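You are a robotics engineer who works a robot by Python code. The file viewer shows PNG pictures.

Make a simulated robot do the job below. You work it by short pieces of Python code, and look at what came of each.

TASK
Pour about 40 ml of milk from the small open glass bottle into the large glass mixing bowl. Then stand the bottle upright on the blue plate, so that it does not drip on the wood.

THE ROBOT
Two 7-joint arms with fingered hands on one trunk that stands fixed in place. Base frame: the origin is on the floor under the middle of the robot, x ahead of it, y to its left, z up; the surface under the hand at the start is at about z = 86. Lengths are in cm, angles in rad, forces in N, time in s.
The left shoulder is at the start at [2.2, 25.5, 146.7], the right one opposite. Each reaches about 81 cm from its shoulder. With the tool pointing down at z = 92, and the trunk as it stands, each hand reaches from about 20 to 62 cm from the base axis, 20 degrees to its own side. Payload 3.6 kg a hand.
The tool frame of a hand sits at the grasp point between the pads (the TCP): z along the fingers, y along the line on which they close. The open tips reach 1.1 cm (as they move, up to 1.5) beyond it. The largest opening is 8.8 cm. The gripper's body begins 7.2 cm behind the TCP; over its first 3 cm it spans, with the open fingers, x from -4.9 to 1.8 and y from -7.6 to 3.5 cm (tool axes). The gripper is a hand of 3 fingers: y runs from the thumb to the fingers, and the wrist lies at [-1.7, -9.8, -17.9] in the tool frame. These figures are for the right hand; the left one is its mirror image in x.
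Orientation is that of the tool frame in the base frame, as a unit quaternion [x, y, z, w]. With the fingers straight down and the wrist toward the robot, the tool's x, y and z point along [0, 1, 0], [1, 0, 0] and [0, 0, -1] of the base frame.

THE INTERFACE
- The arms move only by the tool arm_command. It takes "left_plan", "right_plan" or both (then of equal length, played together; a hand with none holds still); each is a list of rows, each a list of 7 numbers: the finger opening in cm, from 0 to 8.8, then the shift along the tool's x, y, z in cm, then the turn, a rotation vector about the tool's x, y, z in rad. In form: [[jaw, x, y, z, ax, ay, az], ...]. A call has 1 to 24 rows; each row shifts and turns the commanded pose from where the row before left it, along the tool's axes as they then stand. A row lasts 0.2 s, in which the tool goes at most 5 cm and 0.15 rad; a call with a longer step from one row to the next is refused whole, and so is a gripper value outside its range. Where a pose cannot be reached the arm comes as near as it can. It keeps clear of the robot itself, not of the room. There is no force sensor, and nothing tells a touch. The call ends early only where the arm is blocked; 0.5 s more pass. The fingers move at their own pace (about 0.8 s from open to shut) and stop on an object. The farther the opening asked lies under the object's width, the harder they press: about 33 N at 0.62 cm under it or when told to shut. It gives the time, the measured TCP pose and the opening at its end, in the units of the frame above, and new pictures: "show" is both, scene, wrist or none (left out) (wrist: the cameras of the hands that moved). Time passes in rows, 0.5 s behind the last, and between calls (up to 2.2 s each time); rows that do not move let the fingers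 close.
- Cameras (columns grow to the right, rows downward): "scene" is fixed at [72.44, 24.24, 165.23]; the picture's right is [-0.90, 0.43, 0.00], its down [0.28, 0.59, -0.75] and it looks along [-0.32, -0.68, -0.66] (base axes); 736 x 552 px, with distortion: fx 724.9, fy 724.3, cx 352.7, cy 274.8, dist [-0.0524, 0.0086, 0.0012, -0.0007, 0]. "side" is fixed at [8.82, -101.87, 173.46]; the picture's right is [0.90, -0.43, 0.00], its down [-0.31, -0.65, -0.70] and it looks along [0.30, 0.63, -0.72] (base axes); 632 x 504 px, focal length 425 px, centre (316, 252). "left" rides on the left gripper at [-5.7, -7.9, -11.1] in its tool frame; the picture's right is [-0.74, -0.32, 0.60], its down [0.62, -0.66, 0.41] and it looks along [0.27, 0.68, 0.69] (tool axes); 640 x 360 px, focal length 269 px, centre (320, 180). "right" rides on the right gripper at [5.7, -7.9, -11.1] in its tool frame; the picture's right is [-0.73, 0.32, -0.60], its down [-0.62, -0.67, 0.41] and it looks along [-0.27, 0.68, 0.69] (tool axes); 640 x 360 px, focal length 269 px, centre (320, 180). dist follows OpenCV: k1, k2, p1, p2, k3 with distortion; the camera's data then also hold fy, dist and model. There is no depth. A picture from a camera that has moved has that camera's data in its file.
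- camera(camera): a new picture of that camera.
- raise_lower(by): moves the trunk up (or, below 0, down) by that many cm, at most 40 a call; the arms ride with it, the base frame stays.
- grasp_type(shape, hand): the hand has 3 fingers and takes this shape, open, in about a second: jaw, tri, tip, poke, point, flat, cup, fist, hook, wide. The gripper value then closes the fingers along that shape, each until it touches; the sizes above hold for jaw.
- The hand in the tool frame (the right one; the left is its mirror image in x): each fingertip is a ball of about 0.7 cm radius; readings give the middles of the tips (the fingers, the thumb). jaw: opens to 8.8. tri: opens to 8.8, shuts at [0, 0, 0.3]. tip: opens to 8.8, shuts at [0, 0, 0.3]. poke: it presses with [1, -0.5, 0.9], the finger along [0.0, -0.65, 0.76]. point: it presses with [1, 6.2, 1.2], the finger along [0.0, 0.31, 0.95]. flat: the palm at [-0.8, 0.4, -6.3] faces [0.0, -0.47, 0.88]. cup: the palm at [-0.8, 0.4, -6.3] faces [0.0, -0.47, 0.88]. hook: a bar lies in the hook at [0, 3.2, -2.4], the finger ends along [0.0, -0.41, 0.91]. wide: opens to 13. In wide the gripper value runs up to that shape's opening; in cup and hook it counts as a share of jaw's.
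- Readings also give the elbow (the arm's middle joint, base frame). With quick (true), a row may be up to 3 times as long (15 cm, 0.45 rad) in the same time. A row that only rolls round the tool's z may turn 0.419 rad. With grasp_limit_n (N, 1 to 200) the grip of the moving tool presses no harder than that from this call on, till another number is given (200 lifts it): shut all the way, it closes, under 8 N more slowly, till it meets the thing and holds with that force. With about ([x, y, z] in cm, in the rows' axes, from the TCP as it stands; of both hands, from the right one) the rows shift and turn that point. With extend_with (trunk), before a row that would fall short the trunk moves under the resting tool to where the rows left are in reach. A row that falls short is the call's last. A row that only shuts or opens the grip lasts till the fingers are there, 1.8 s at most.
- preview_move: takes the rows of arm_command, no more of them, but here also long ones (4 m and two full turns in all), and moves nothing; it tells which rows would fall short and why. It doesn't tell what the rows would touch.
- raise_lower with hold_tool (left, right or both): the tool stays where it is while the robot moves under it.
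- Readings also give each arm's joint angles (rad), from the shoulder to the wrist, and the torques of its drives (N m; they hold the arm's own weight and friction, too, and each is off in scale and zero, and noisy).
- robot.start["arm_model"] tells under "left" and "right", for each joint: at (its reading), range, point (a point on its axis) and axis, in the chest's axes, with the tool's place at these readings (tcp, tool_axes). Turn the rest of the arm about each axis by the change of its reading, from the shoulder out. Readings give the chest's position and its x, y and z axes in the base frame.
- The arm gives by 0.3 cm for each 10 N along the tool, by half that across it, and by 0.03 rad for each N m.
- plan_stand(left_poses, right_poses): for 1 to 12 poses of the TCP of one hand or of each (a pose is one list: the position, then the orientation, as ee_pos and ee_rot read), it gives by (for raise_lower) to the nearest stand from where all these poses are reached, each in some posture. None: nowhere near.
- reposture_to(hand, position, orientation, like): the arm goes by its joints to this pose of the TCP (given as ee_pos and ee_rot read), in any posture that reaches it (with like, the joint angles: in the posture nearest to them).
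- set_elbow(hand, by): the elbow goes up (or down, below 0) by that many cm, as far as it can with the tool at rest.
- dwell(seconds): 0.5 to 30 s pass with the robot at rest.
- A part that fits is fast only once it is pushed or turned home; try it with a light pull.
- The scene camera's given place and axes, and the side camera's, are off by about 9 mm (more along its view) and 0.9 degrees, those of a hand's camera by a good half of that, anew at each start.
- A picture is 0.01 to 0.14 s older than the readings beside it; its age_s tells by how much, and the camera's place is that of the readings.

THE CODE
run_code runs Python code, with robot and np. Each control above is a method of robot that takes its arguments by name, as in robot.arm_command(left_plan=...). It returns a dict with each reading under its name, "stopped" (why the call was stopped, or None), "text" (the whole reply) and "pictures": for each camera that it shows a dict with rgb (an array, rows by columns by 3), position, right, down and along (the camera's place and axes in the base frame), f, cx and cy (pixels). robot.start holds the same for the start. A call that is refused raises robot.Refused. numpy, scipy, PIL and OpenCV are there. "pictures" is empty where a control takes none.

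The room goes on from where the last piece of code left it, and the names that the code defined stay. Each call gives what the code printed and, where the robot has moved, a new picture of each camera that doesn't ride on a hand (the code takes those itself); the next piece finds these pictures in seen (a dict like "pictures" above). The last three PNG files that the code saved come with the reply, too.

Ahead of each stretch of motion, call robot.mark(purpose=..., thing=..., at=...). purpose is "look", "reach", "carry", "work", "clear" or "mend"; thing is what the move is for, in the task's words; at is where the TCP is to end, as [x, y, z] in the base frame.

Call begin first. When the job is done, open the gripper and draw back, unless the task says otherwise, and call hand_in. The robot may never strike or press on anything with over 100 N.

Request:
begin()

```text
The code runs in /workdir/runs/start0.
time: 0.0
left_ee_pos: [46.32, -0.36, 132.5]
left_ee_rot: [0.707, 0.708, -0.001, -0.001]
left_width: 8.78
left_shape: jaw
left_fingertips: [[-1.06, 5.11, 0.29], [0.96, 5.05, 0.34], [0.0, -5.15, 0.09]]
left_joint angles: [1.304, 0.164, -1.15, 1.799, 0.691, -1.88, 1.285]
left_joint torques: [9.82, -2.25, 4.94, 0.05, -0.26, 0.31, -0.03]
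left_elbow: [32.67, 27.87, 139.41]
right_ee_pos: [30.56, -38.2, 121.72]
right_ee_rot: [0.707, 0.707, 0.0, -0.002]
right_width: 8.78
right_shape: jaw
right_fingertips: [[1.0, 5.06, 0.3], [-0.98, 5.03, 0.34], [0.0, -5.14, 0.1]]
right_joint angles: [0.113, 1.977, -0.668, 2.515, 0.527, -0.644, 1.468]
right_joint torques: [4.98, 7.94, 3.19, 0.49, -0.42, -0.1, 0.01]
right_elbow: [3.58, -54.66, 157.39]
trunk travel left (down, up): [-60.8, 14.9]
chest position: [0.48, -0.22, 146.64]
chest axes: [[1.0, 0.0002, -0.0072], [-0.0002, 1.0, 0.0012], [0.0072, -0.0012, 1.0]]
at 0 s; pictures: scene, side
```

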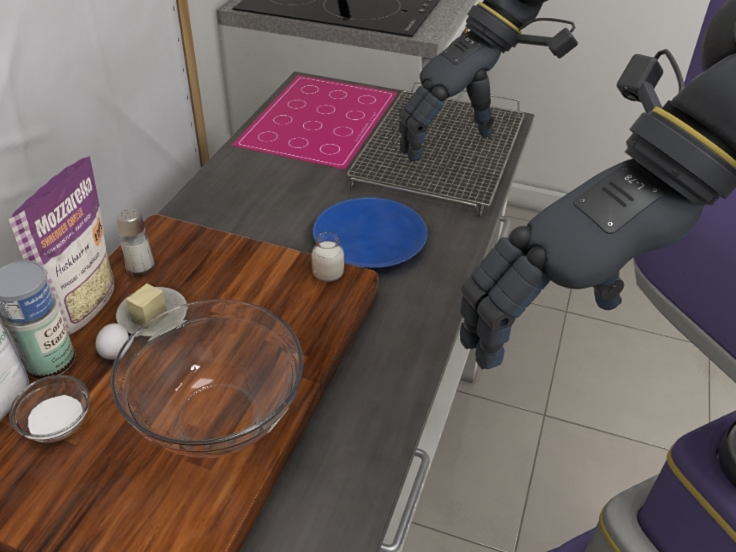

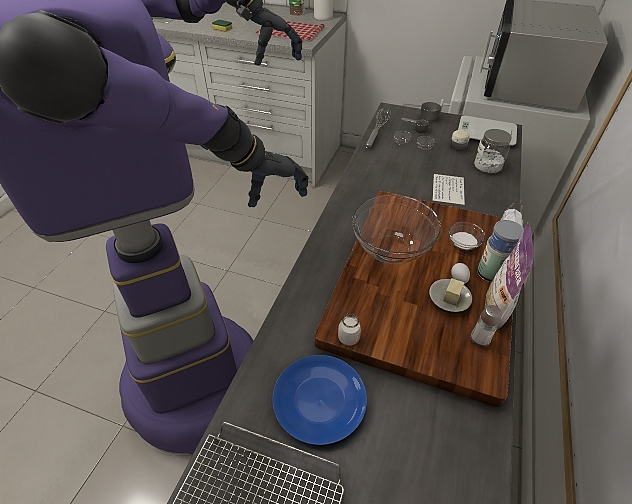

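```python
import numpy as np, cv2, json
from PIL import Image
S=robot.start
print(S.keys())
for k,v in S['pictures'].items():
    print(k,{a:(b if a!='rgb' else b.shape) for a,b in v.items()})
print(json.dumps(S['arm_model'],default=lambda x:np.array(x).tolist()))
def crop(img,x0,y0,x1,y1,s,name):
    c=cv2.resize(img[y0:y1,x0:x1],None,fx=s,fy=s,interpolation=cv2.INTER_CUBIC)
    Image.fromarray(c).save(name)
crop(S['pictures']['scene']['rgb'],290,200,390,300,9,'a.png')
crop(S['pictures']['side']['rgb'],310,290,390,370,11,'b.png')
for h in ['right','left']:
    r=robot.camera(camera=h)
    print(r['text'])
    p=r['pictures'][h]
    print({a:(b if a!='rgb' else b.shape) for a,b in p.items()})
    globals()['p0_'+h]=p
Image.fromarray(np.vstack([p0_right['rgb'],p0_left['rgb']])).save('c.png')
```

```text
dict_keys(['stopped', 'text', 'time', 'left_ee_pos', 'left_ee_rot', 'left_width', 'left_shape', 'left_fingertips', 'left_joint angles', 'left_joint torques', 'left_elbow', 'right_ee_pos', 'right_ee_rot', 'right_width', 'right_shape', 'right_fingertips', 'right_joint angles', 'right_joint torques', 'right_elbow', 'trunk travel left (down, up)', 'chest position', 'chest axes', 'pictures', 'arm_model'])
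scene {'position': array([ 72.44,  24.24, 165.23]), 'right': array([-0.9023,  0.4312,  0.    ]), 'down': array([ 0.2835,  0.5932, -0.7535]), 'along': array([-0.3249, -0.6798, -0.6575]), 'f': 724.9, 'cx': 352.7, 'cy': 274.8, 'fy': 724.3, 'dist': array([-0.0524,  0.0086,  0.0012, -0.0007,  0.    ]), 'model': 'radial', 'age_s': 0.05, 'rgb': (552, 736, 3)}
right {'position': array([ 22.68, -32.4 , 132.73]), 'right': array([ 0.3214, -0.7361,  0.5958]), 'down': array([-0.6634, -0.6239, -0.4131]), 'along': array([ 0.6757, -0.2626, -0.6888]), 'f': 268.7, 'cx': 320.0, 'cy': 180.0, 'age_s': 0.033, 'rgb': (360, 640, 3)}
left {'position': array([ 38.64,  -6.14, 143.67]), 'right': array([-0.3199, -0.734 , -0.5992]), 'down': array([-0.6667,  0.6237, -0.4082]), 'along': array([ 0.6733,  0.2689, -0.6888]), 'f': 268.7, 'cx': 320.0, 'cy': 180.0, 'age_s': 0.041, 'rgb': (360, 640, 3)}
side {'position': array([   8.82, -101.87,  173.46]), 'right': array([ 0.9025, -0.4306,  0.    ]), 'down': array([-0.3084, -0.6463, -0.698 ]), 'along': array([ 0.3005,  0.63  , -0.7161]), 'f': 425.2, 'cx': 316.0, 'cy': 252.0, 'age_s': 0.058, 'rgb': (504, 632, 3)}
{"left": {"at": [1.30341, 0.16424, -1.1493, 1.79943, 0.6908, -1.88007, 1.28543], "range": [[-1.15192, 2.96706], [-0.40143, 2.56563], [-2.56563, 2.56563], [0.03491, 2.51327], [-2.86234, 2.86234], [-2.00713, 2.00713], [-3.00197, 3.00197]], "point": [[1.7, 18.84, 0.06], [1.7, 25.64, 0.05], [10.61, 27.17, -2.37], [32.13, 28.11, -6.99], [35.27, 19.56, -3.74], [35.84, 1.67, 4.21], [39.18, 1.67, -0.16]], "axis": [[0.0, -1.0, 0.0012], [0.2622, 0.0012, 0.965], [-0.952, -0.1632, 0.2588], [-0.1747, -0.4046, -0.8976], [-0.029, 0.9134, -0.4061], [-0.7617, -0.2833, -0.5827], [-0.6077, 0.0005, 0.7942]], "slides": [false, false, false, false, false, false, false], "tcp":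 [45.75, -0.02, -13.61], "tool_axes": [[-0.0011, 1.0, -0.0015], [1.0, 0.0011, 0.0074], [0.0074, -0.0015, -1.0]]}, "right": {"at": [0.11432, 1.97833, -0.66811, 2.5145, 0.52674, -0.64438, 1.46852], "range": [[-1.15192, 2.96706], [-0.40143, 2.56563], [-2.56563, 2.56563], [0.03491, 2.51327], [-2.86234, 2.86234], [-2.00713, 2.00713], [-3.00197, 3.00197]], "point": [[1.69, -18.48, 0.1], [1.69, -25.28, 0.11], [1.26, -33.87, 3.81], [2.72, -54.63, 11.05], [9.56, -51.26, 5.1], [20.01, -39.54, -6.6], [23.35, -39.53, -10.97]], "axis": [[0.0, -1.0, 0.0012], [-0.9932, -0.0001, -0.1161], [-0.046, -0.9176, 0.3947], [0.5317, 0.312, 0.7874], [0.5335, 0.5987, -0.5975], [0.7903, -0.1011, 0.6043], [0.6075, 0.0014, -0.7943]], "slides": [false, false, false, false, false, false, false], "tcp": [29.91, -37.84, -24.43], "tool_axes": [[-0.0016, 1.0, 0.0005], [1.0, 0.0016, 0.0072], [0.0072, 0.0005, -1.0]]}}
taken
{'position': array([ 22.68, -32.4 , 132.73]), 'right': array([ 0.3214, -0.7361,  0.5958]), 'down': array([-0.6634, -0.6239, -0.4131]), 'along': array([ 0.6757, -0.2626, -0.6888]), 'f': 268.7, 'cx': 320.0, 'cy': 180.0, 'age_s': 0.033, 'rgb': (360, 640, 3)}
taken
{'position': array([ 38.64,  -6.14, 143.67]), 'right': array([-0.3199, -0.734 , -0.5992]), 'down': array([-0.6667,  0.6237, -0.4082]), 'along': array([ 0.6733,  0.2689, -0.6888]), 'f': 268.7, 'cx': 320.0, 'cy': 180.0, 'age_s': 0.041, 'rgb': (360, 640, 3)}
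at 0 s; pictures: a.png, b.png, c.png
```

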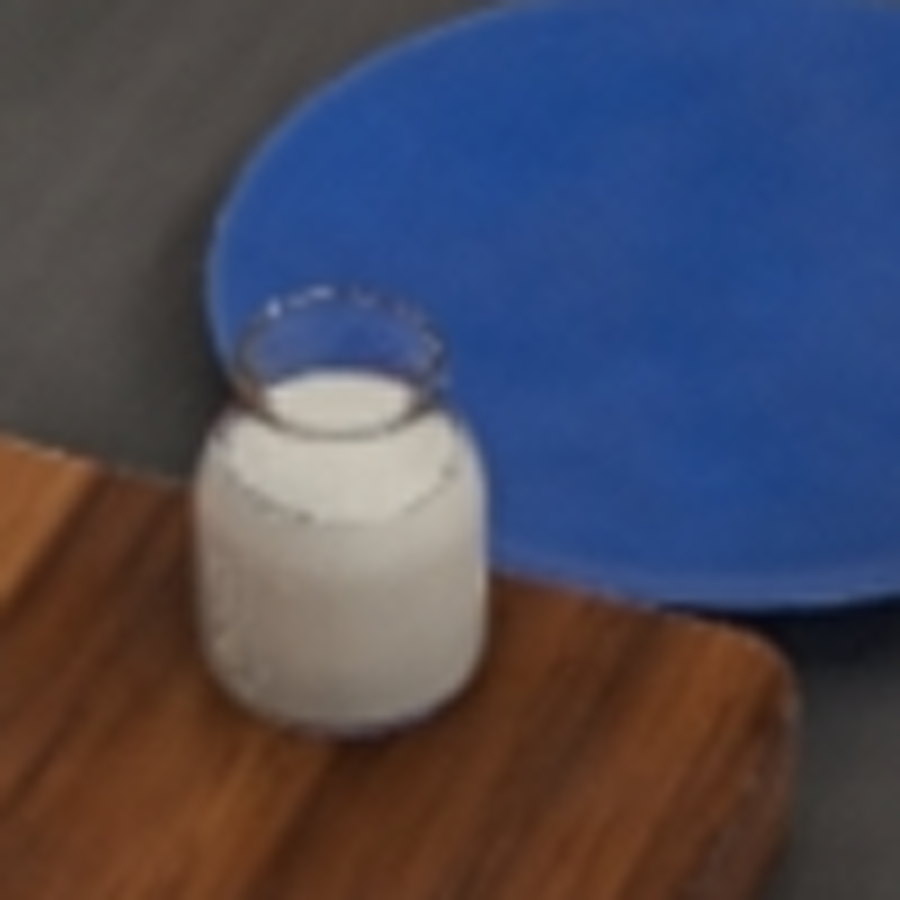

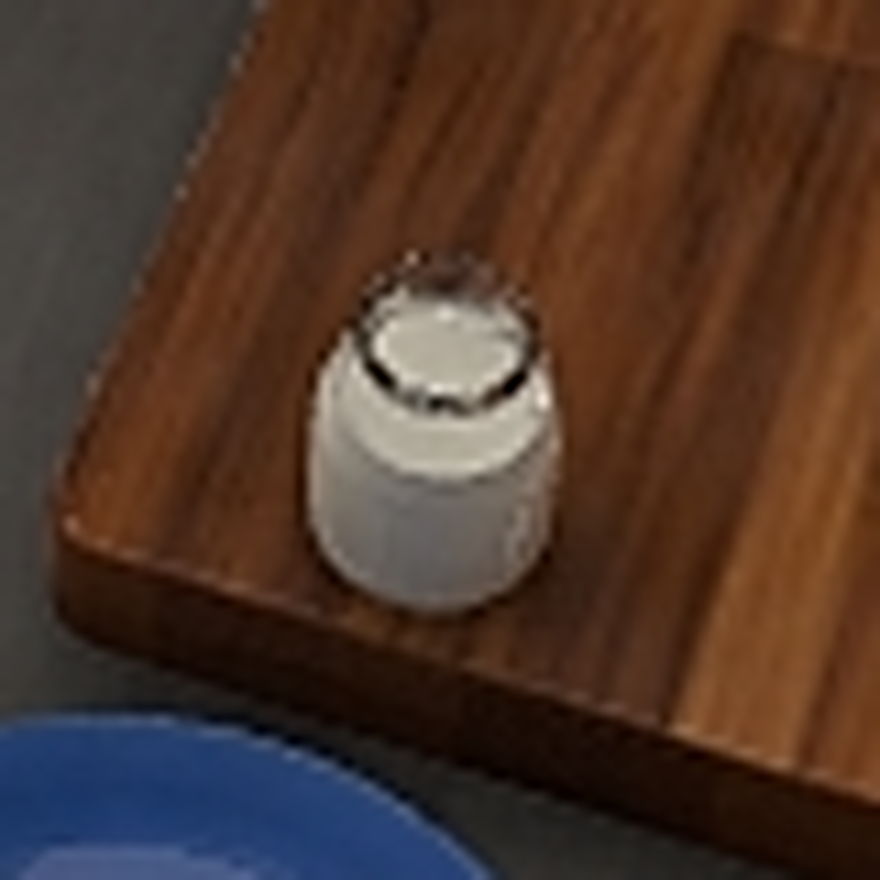

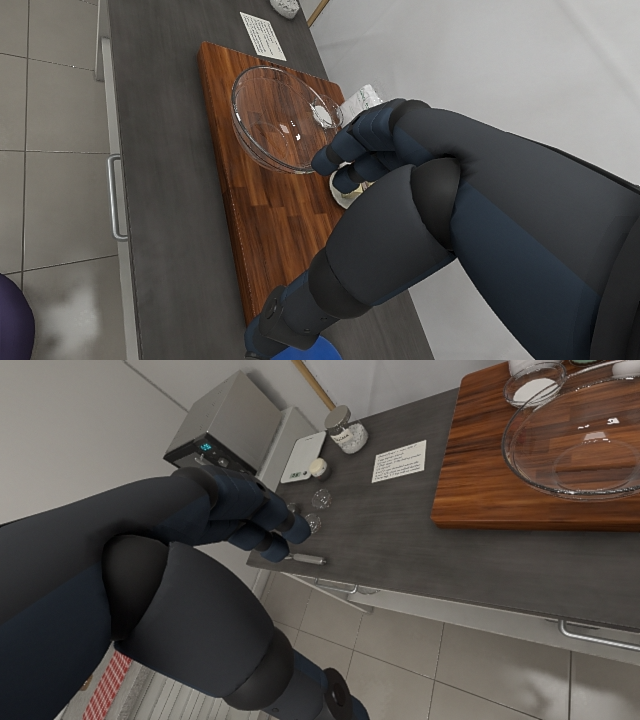

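```python
from scipy.spatial.transform import Rotation as Rot
from scipy.optimize import least_squares
P0={k:S['pictures'][k] for k in S['pictures']}
def camR(c): return np.array([c['right'],c['down'],c['along']])
def proj(c,X):
    X=np.atleast_2d(X).astype(float); Y=(X-c['position'])@camR(c).T
    x=Y[:,0]/Y[:,2]; y=Y[:,1]/Y[:,2]
    if 'dist' in c:
        k1,k2,p1,p2,k3=c['dist']; r2=x*x+y*y; g=1+k1*r2+k2*r2**2+k3*r2**3
        x,y=x*g+2*p1*x*y+p2*(r2+2*x*x), y*g+p1*(r2+2*y*y)+2*p2*x*y
    return np.c_[c['f']*x+c['cx'],c.get('fy',c['f'])*y+c['cy']]
def ray(c,uv):
    K=np.array([[c['f'],0,c['cx']],[0,c.get('fy',c['f']),c['cy']],[0,0,1]])
    n=cv2.undistortPoints(np.array(uv,float).reshape(-1,1,2),K,np.array(c.get('dist',np.zeros(5)),float)).reshape(-1,2)
    d=np.c_[n,np.ones(len(n))]@camR(c); return d/np.linalg.norm(d,axis=1)[:,None]
def onz(c,uv,z):
    d=ray(c,uv); return c['position']+d*((z-c['position'][2])/d[:,2])[:,None]
def tri(obs):
    A=np.zeros((3,3));b=np.zeros(3)
    for c,uv in obs:
        d=ray(c,uv)[0]; M=np.eye(3)-np.outer(d,d); A+=M; b+=M@c['position']
    X=np.linalg.solve(A,b)
    return X,[np.round(proj(c,X)[0]-uv,1) for c,uv in obs]
def gcrop(img,x0,y0,x1,y1,s,name=None,step=20,gain=1.0):
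    c=cv2.resize(np.clip(img[y0:y1,x0:x1]*gain,0,255).astype(np.uint8),None,fx=s,fy=s,interpolation=cv2.INTER_CUBIC).copy()
    for x in range((x0//step+1)*step,x1,step):
        X=int((x-x0+.5)*s); cv2.line(c,(X,0),(X,8),(255,255,0),1); cv2.putText(c,str(x),(X-12,20),0,.4,(255,255,0),1)
    for y in range((y0//step+1)*step,y1,step):
        Y=int((y-y0+.5)*s); cv2.line(c,(0,Y),(8,Y),(255,255,0),1); cv2.putText(c,str(y),(10,Y+4),0,.4,(255,255,0),1)
    if name: Image.fromarray(c).save(name)
    return c
gcrop(P0['scene']['rgb'],0,150,460,490,3,'a.png',gain=1.3)
gcrop(P0['side']['rgb'],250,160,550,460,4,'b.png',gain=1.3)
gcrop(P0['right']['rgb'],90,0,450,360,3,'c.png',gain=1.3)
print(tri([(P0['scene'],(290+340/9-.5,200+362/9-.5)),(P0['side'],(310+447/11-.5,290+332/11-.5))]))
```

```text
(array([ 38.69961763, -55.9589076 ,  96.53028319]), [array([-1.7, -0.1]), array([-1.2,  0. ])])
at 0 s; pictures: a.png, b.png, c.png
```

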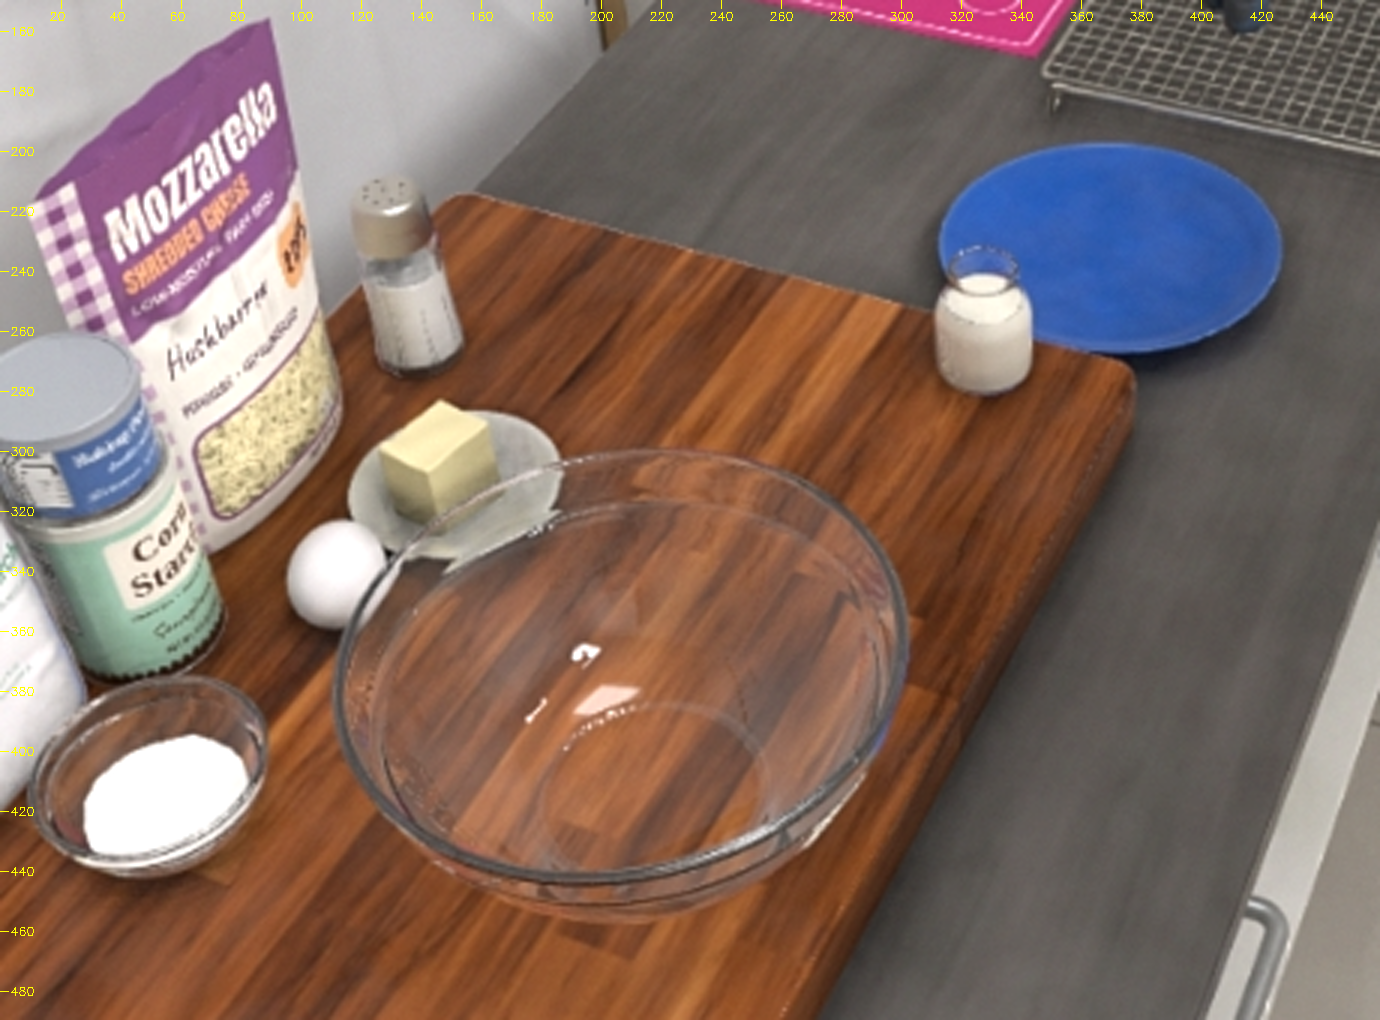

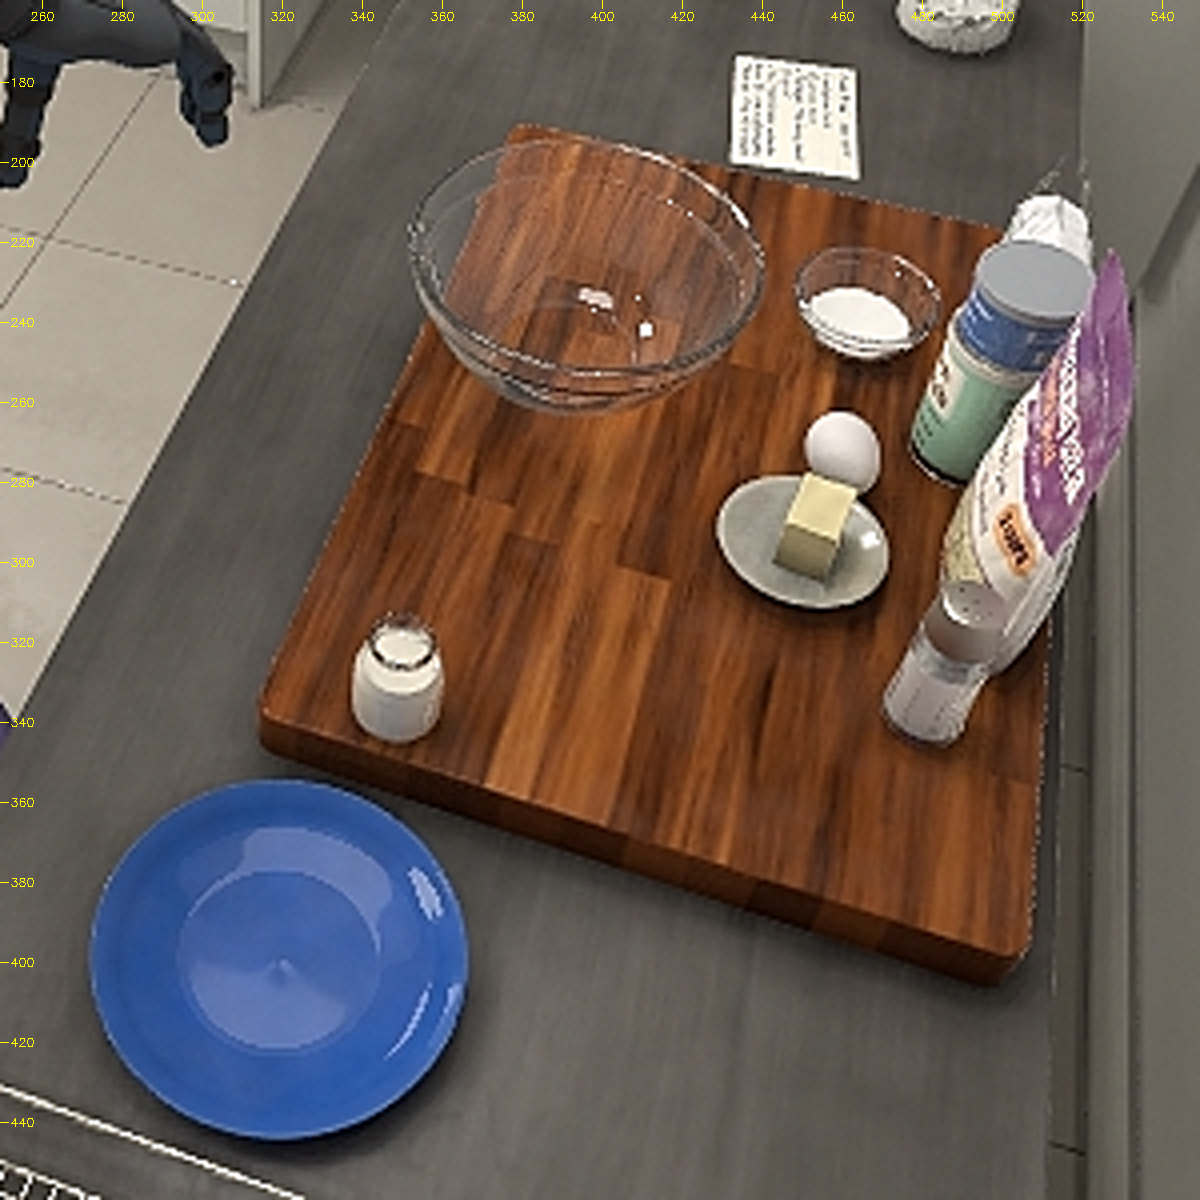

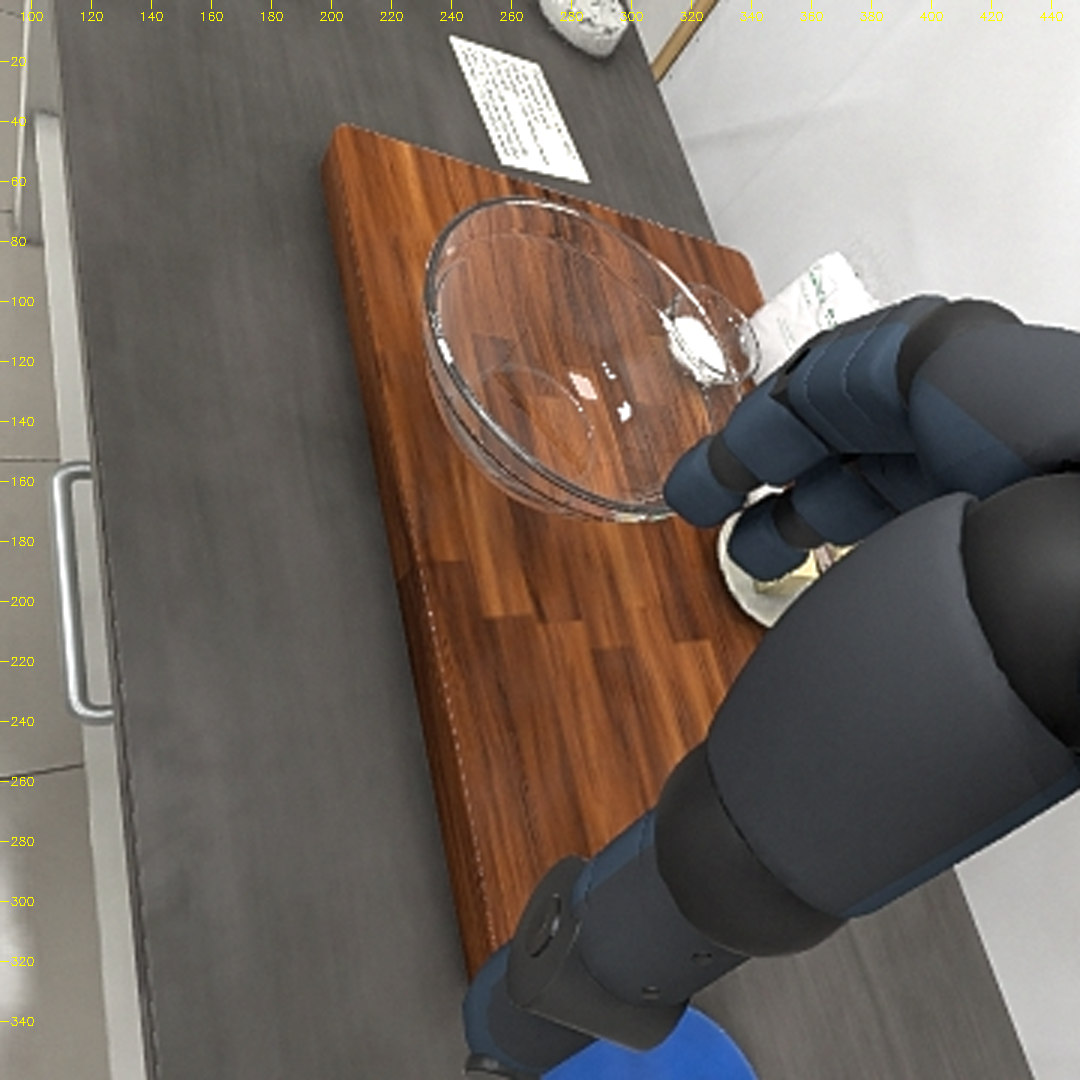

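```python
def A(x,y): return ((x+.5)/3-.5,150+(y+.5)/3-.5)
def B(x,y): return (250+(x+.5)/4-.5,160+(y+.5)/4-.5)
def C(x,y): return (90+(x+.5)/3-.5,(y+.5)/3-.5)
sc,sd,rc,lc=P0['scene'],P0['side'],P0['right'],P0['left']
print('egg',tri([(sc,A(339,574)),(sd,B(842,452))]))
print('shaker',tri([(sc,A(385,192)),(sd,B(972,603))]))
print('corner',tri([(sc,A(1125,368)),(sd,B(266,712))]))
print('corner',tri([(sc,A(462,196)),(sd,B(1020,953))]))
print('card',tri([(rc,C(449,36)),(sd,B(736,56))]))
print('card',tri([(rc,C(589,182)),(sd,B(859,178))]))
print('wood',tri([(rc,C(583,621)),(sd,B(515,505))]))
print('wood',tri([(rc,C(712,642)),(sd,B(670,578))]))
def rect(c,z,x0=15,x1=95,y0=-85,y1=25,res=8):
    xs=np.arange(x0,x1,1/res); ys=np.arange(y1,y0,-1/res)
    X,Y=np.meshgrid(xs,ys); P=np.c_[X.ravel(),Y.ravel(),np.full(X.size,z)]
    uv=proj(c,P).astype(np.float32); front=((P-c['position'])@c['along'])>1; uv[~front]=-1
    return cv2.remap(c['rgb'],uv[:,0].reshape(X.shape),uv[:,1].reshape(X.shape),cv2.INTER_CUBIC)
Image.fromarray(np.hstack([rect(sc,89.5),rect(sd,89.5)])).save('a.png')
Image.fromarray(np.hstack([rect(rc,89.5),rect(lc,89.5)])).save('b.png')
Image.fromarray(np.hstack([gcrop(sc['rgb'],380,70,640,380,3),np.vstack([gcrop(sd['rgb'],220,0,330,230,4),np.zeros((10,440,3),np.uint8)])])).save('c.png')
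for h in ['left','right']:
    R=Rot.from_quat(S[h+'_ee_rot']).as_matrix(); T=np.array(S[h+'_ee_pos'])+np.array(S[h+'_fingertips'])@R.T
    print(h,T,proj(sc,T),proj(sd,T))
```

```text
egg (array([ 72.65837074, -52.91733688,  92.38313736]), [array([-0.6, -0.1]), array([-0.4,  0.1])])
shaker (array([ 65.18415995, -69.49442414, 100.97609898]), [array([-0.8, -0.3]), array([-0.7,  0.2])])
corner (array([ 31.93859926, -52.93259878,  89.75003168]), [array([-1.4,  0. ]), array([-1., -0.])])
corner (array([ 60.17097051, -82.86076099,  90.34170964]), [array([-2.1, -0.7]), array([-2. ,  0.4])])
card (array([102.61511457,  -4.49083955,  83.27926197]), [array([-0.2,  1.9]), array([ 0.2, -1.4])])
card (array([101.17607783, -23.38299341,  83.37211204]), [array([-0.3,  1.3]), array([ 0.3, -1.1])])
wood (array([ 53.97350477, -44.86034632,  88.07166386]), [array([ 0.1, -0.1]), array([-0.1,  0.1])])
wood (array([ 59.37947446, -54.36371973,  88.49474334]), [array([ 0.1, -0.1]), array([-0.1,  0.1])])
left [[ 51.43065292  -1.41277692 132.19555385]
 [ 51.36765676   0.60713615 132.14572769]
 [ 41.1697713   -0.36727931 132.42455863]] [[476.90241716 333.28158237]
 [495.48748766 354.673795  ]
 [614.07945145 293.56407945]] [[296.67733209  53.71647887]
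 [293.22567858  51.13172571]
 [256.12565797  58.34466383]]
right [[ 35.6191351  -37.1991351  121.4085173 ]
 [ 35.58901415 -39.17901415 121.36300137]
 [ 25.41973768 -38.19973768 121.63454105]] [[411.65650095 153.45062612]
 [403.5533662  145.58148902]
 [482.15742777 128.63385521]] [[297.91375316 184.1729083 ]
 [301.78907649 189.81297021]
 [251.68601133 199.78771551]]
at 0 s; pictures: a.png, b.png, c.png
```

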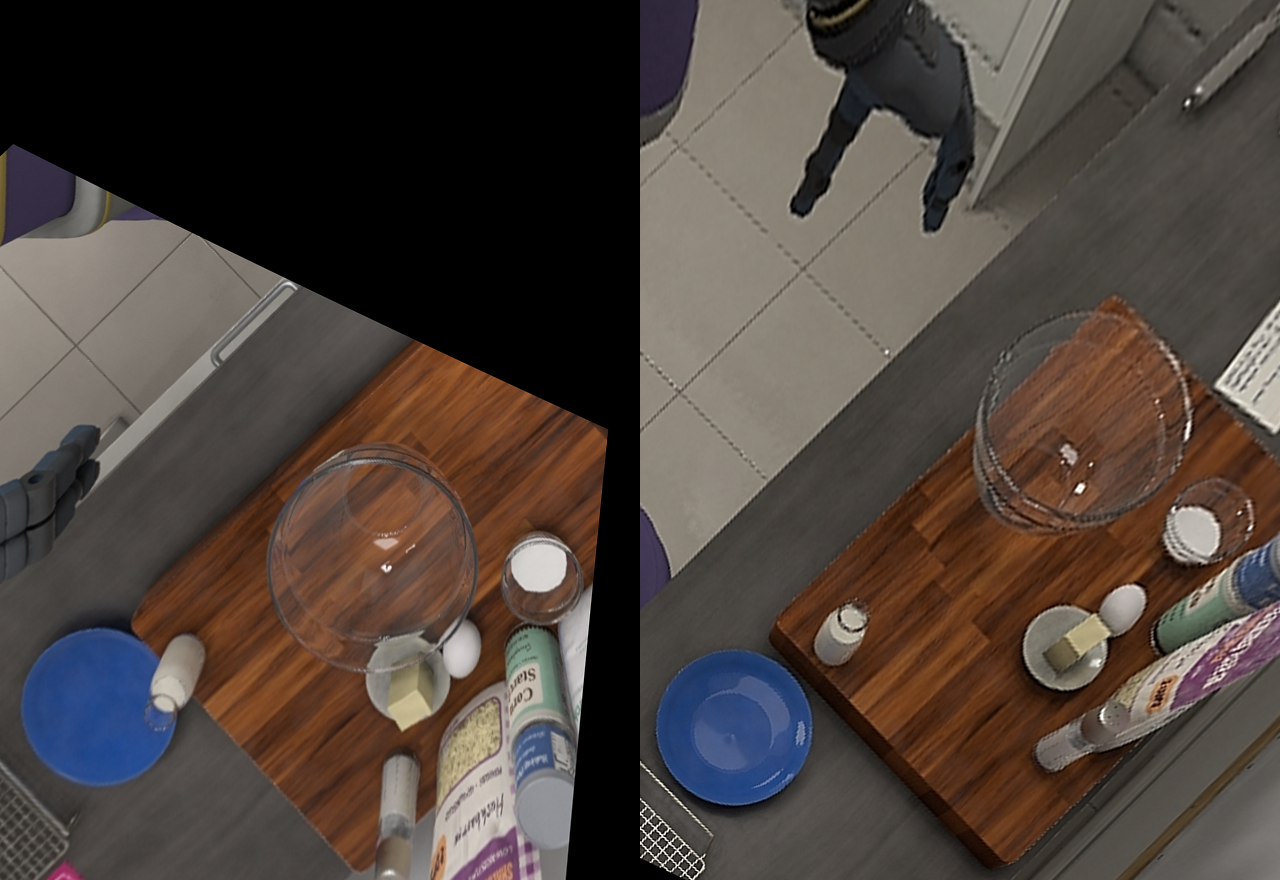

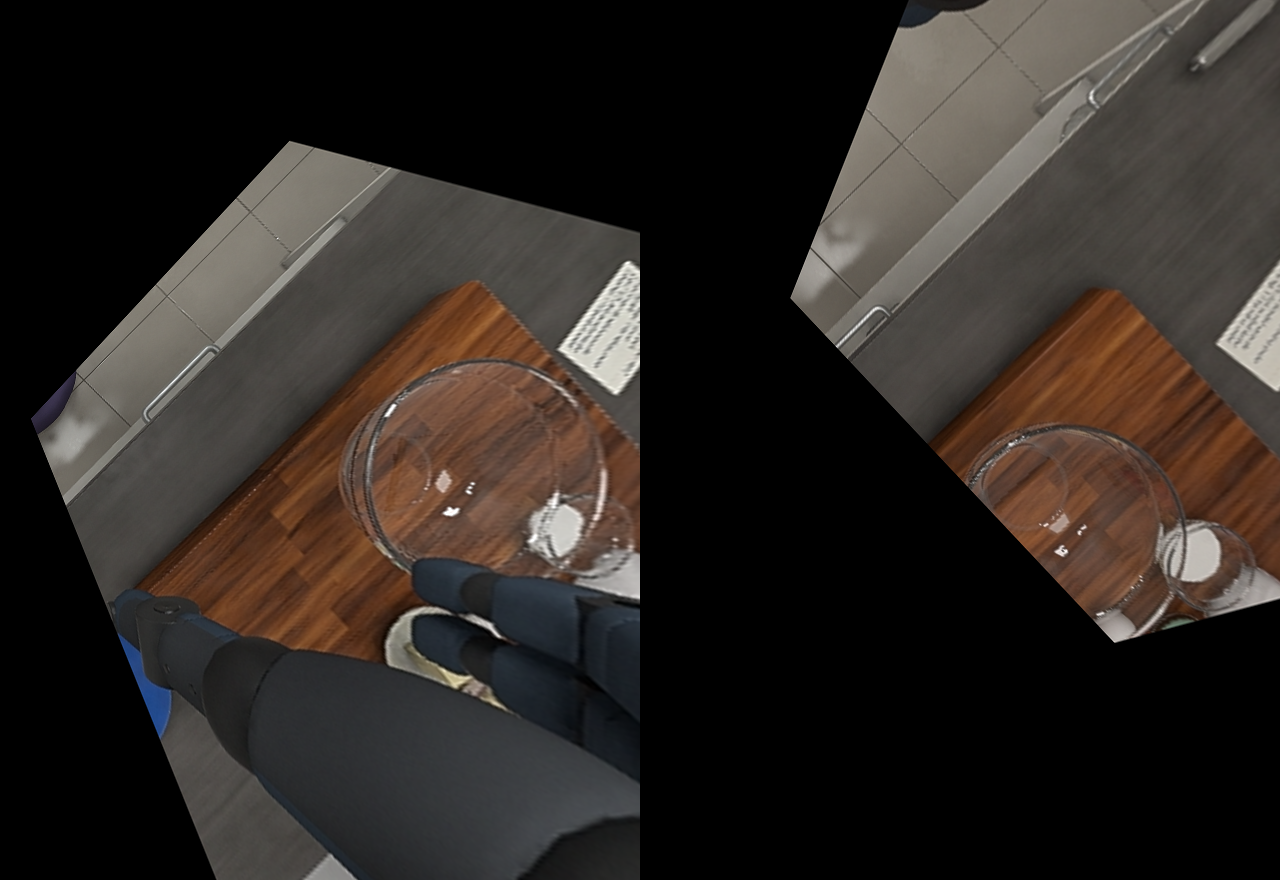

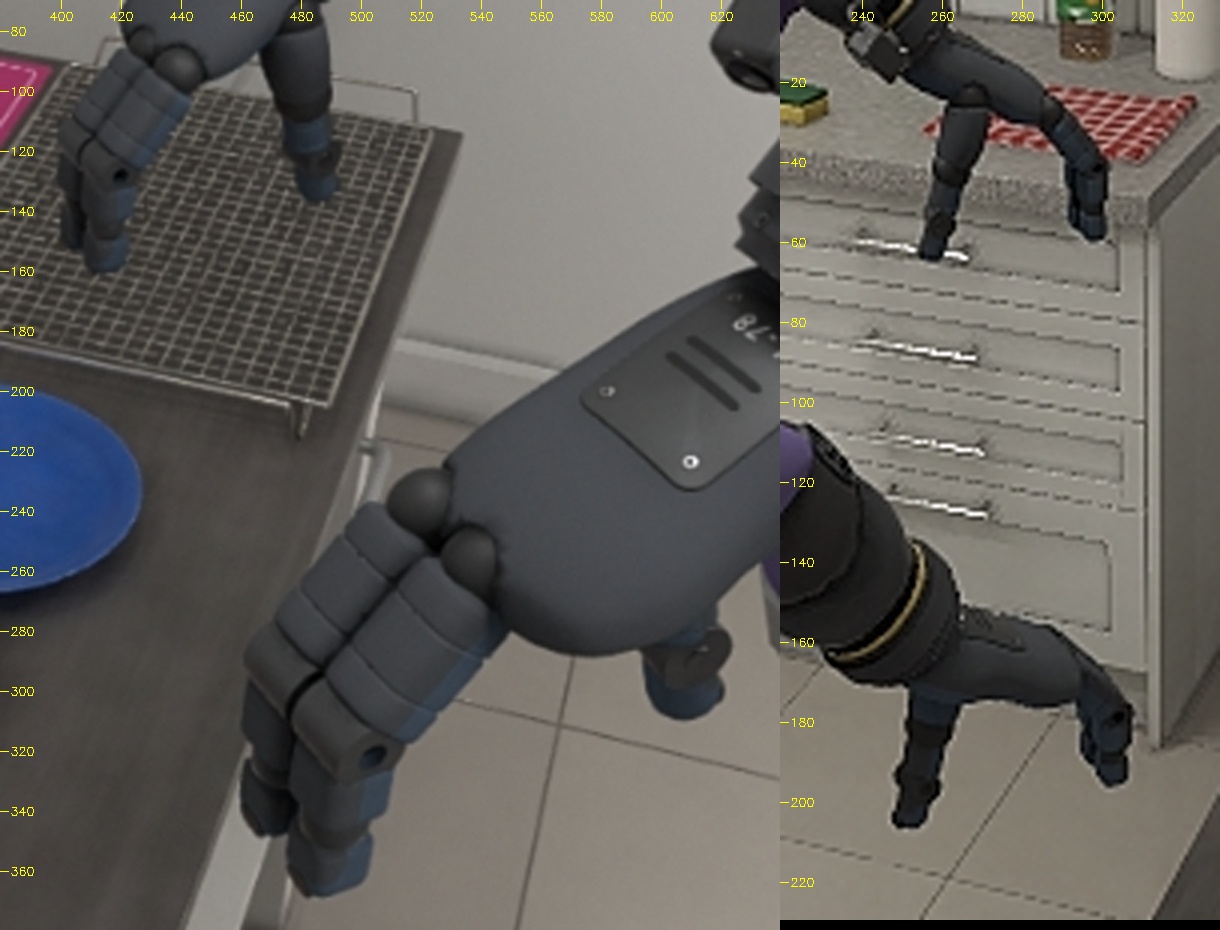

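```python
def rect2(c,z,x0,x1,y0,y1,res):
    im=rect(c,z,x0,x1,y0,y1,res).copy()
    return im
def ticks(im,x0,y1,res,step):
    H,W=im.shape[:2]
    for x in range(int(np.ceil(x0/step))*step,int(x0+W/res),step):
        cv2.putText(im,str(x),(int((x-x0)*res),12),0,.4,(255,255,0),1); cv2.line(im,(int((x-x0)*res),0),(int((x-x0)*res),6),(255,255,0))
    for y in range(int(np.floor(y1/step))*step,int(y1-H/res),-step):
        cv2.putText(im,str(y),(8,int((y1-y)*res)+4),0,.4,(255,255,0),1); cv2.line(im,(0,int((y1-y)*res)),(6,int((y1-y)*res)),(255,255,0))
    return im
ims=[ticks(rect2(c,0,-80,140,-130,130,2.6),-80,130,2.6,20) for c in (sc,sd,rc,lc)]
Image.fromarray(np.vstack([np.hstack(ims[:2]),np.hstack(ims[2:])])).save('a.png')
gcrop(lc['rgb'],330,0,640,300,4,'b.png',gain=1.3)
ims=[ticks(np.clip(rect2(c,89.3,30,70,-75,-25,14)*1.6,0,255).astype(np.uint8),30,-25,14,5) for c in (sc,sd,rc)]
Image.fromarray(np.hstack(ims)).save('c.png')
```

```text
at 0 s; pictures: a.png, b.png, c.png
```

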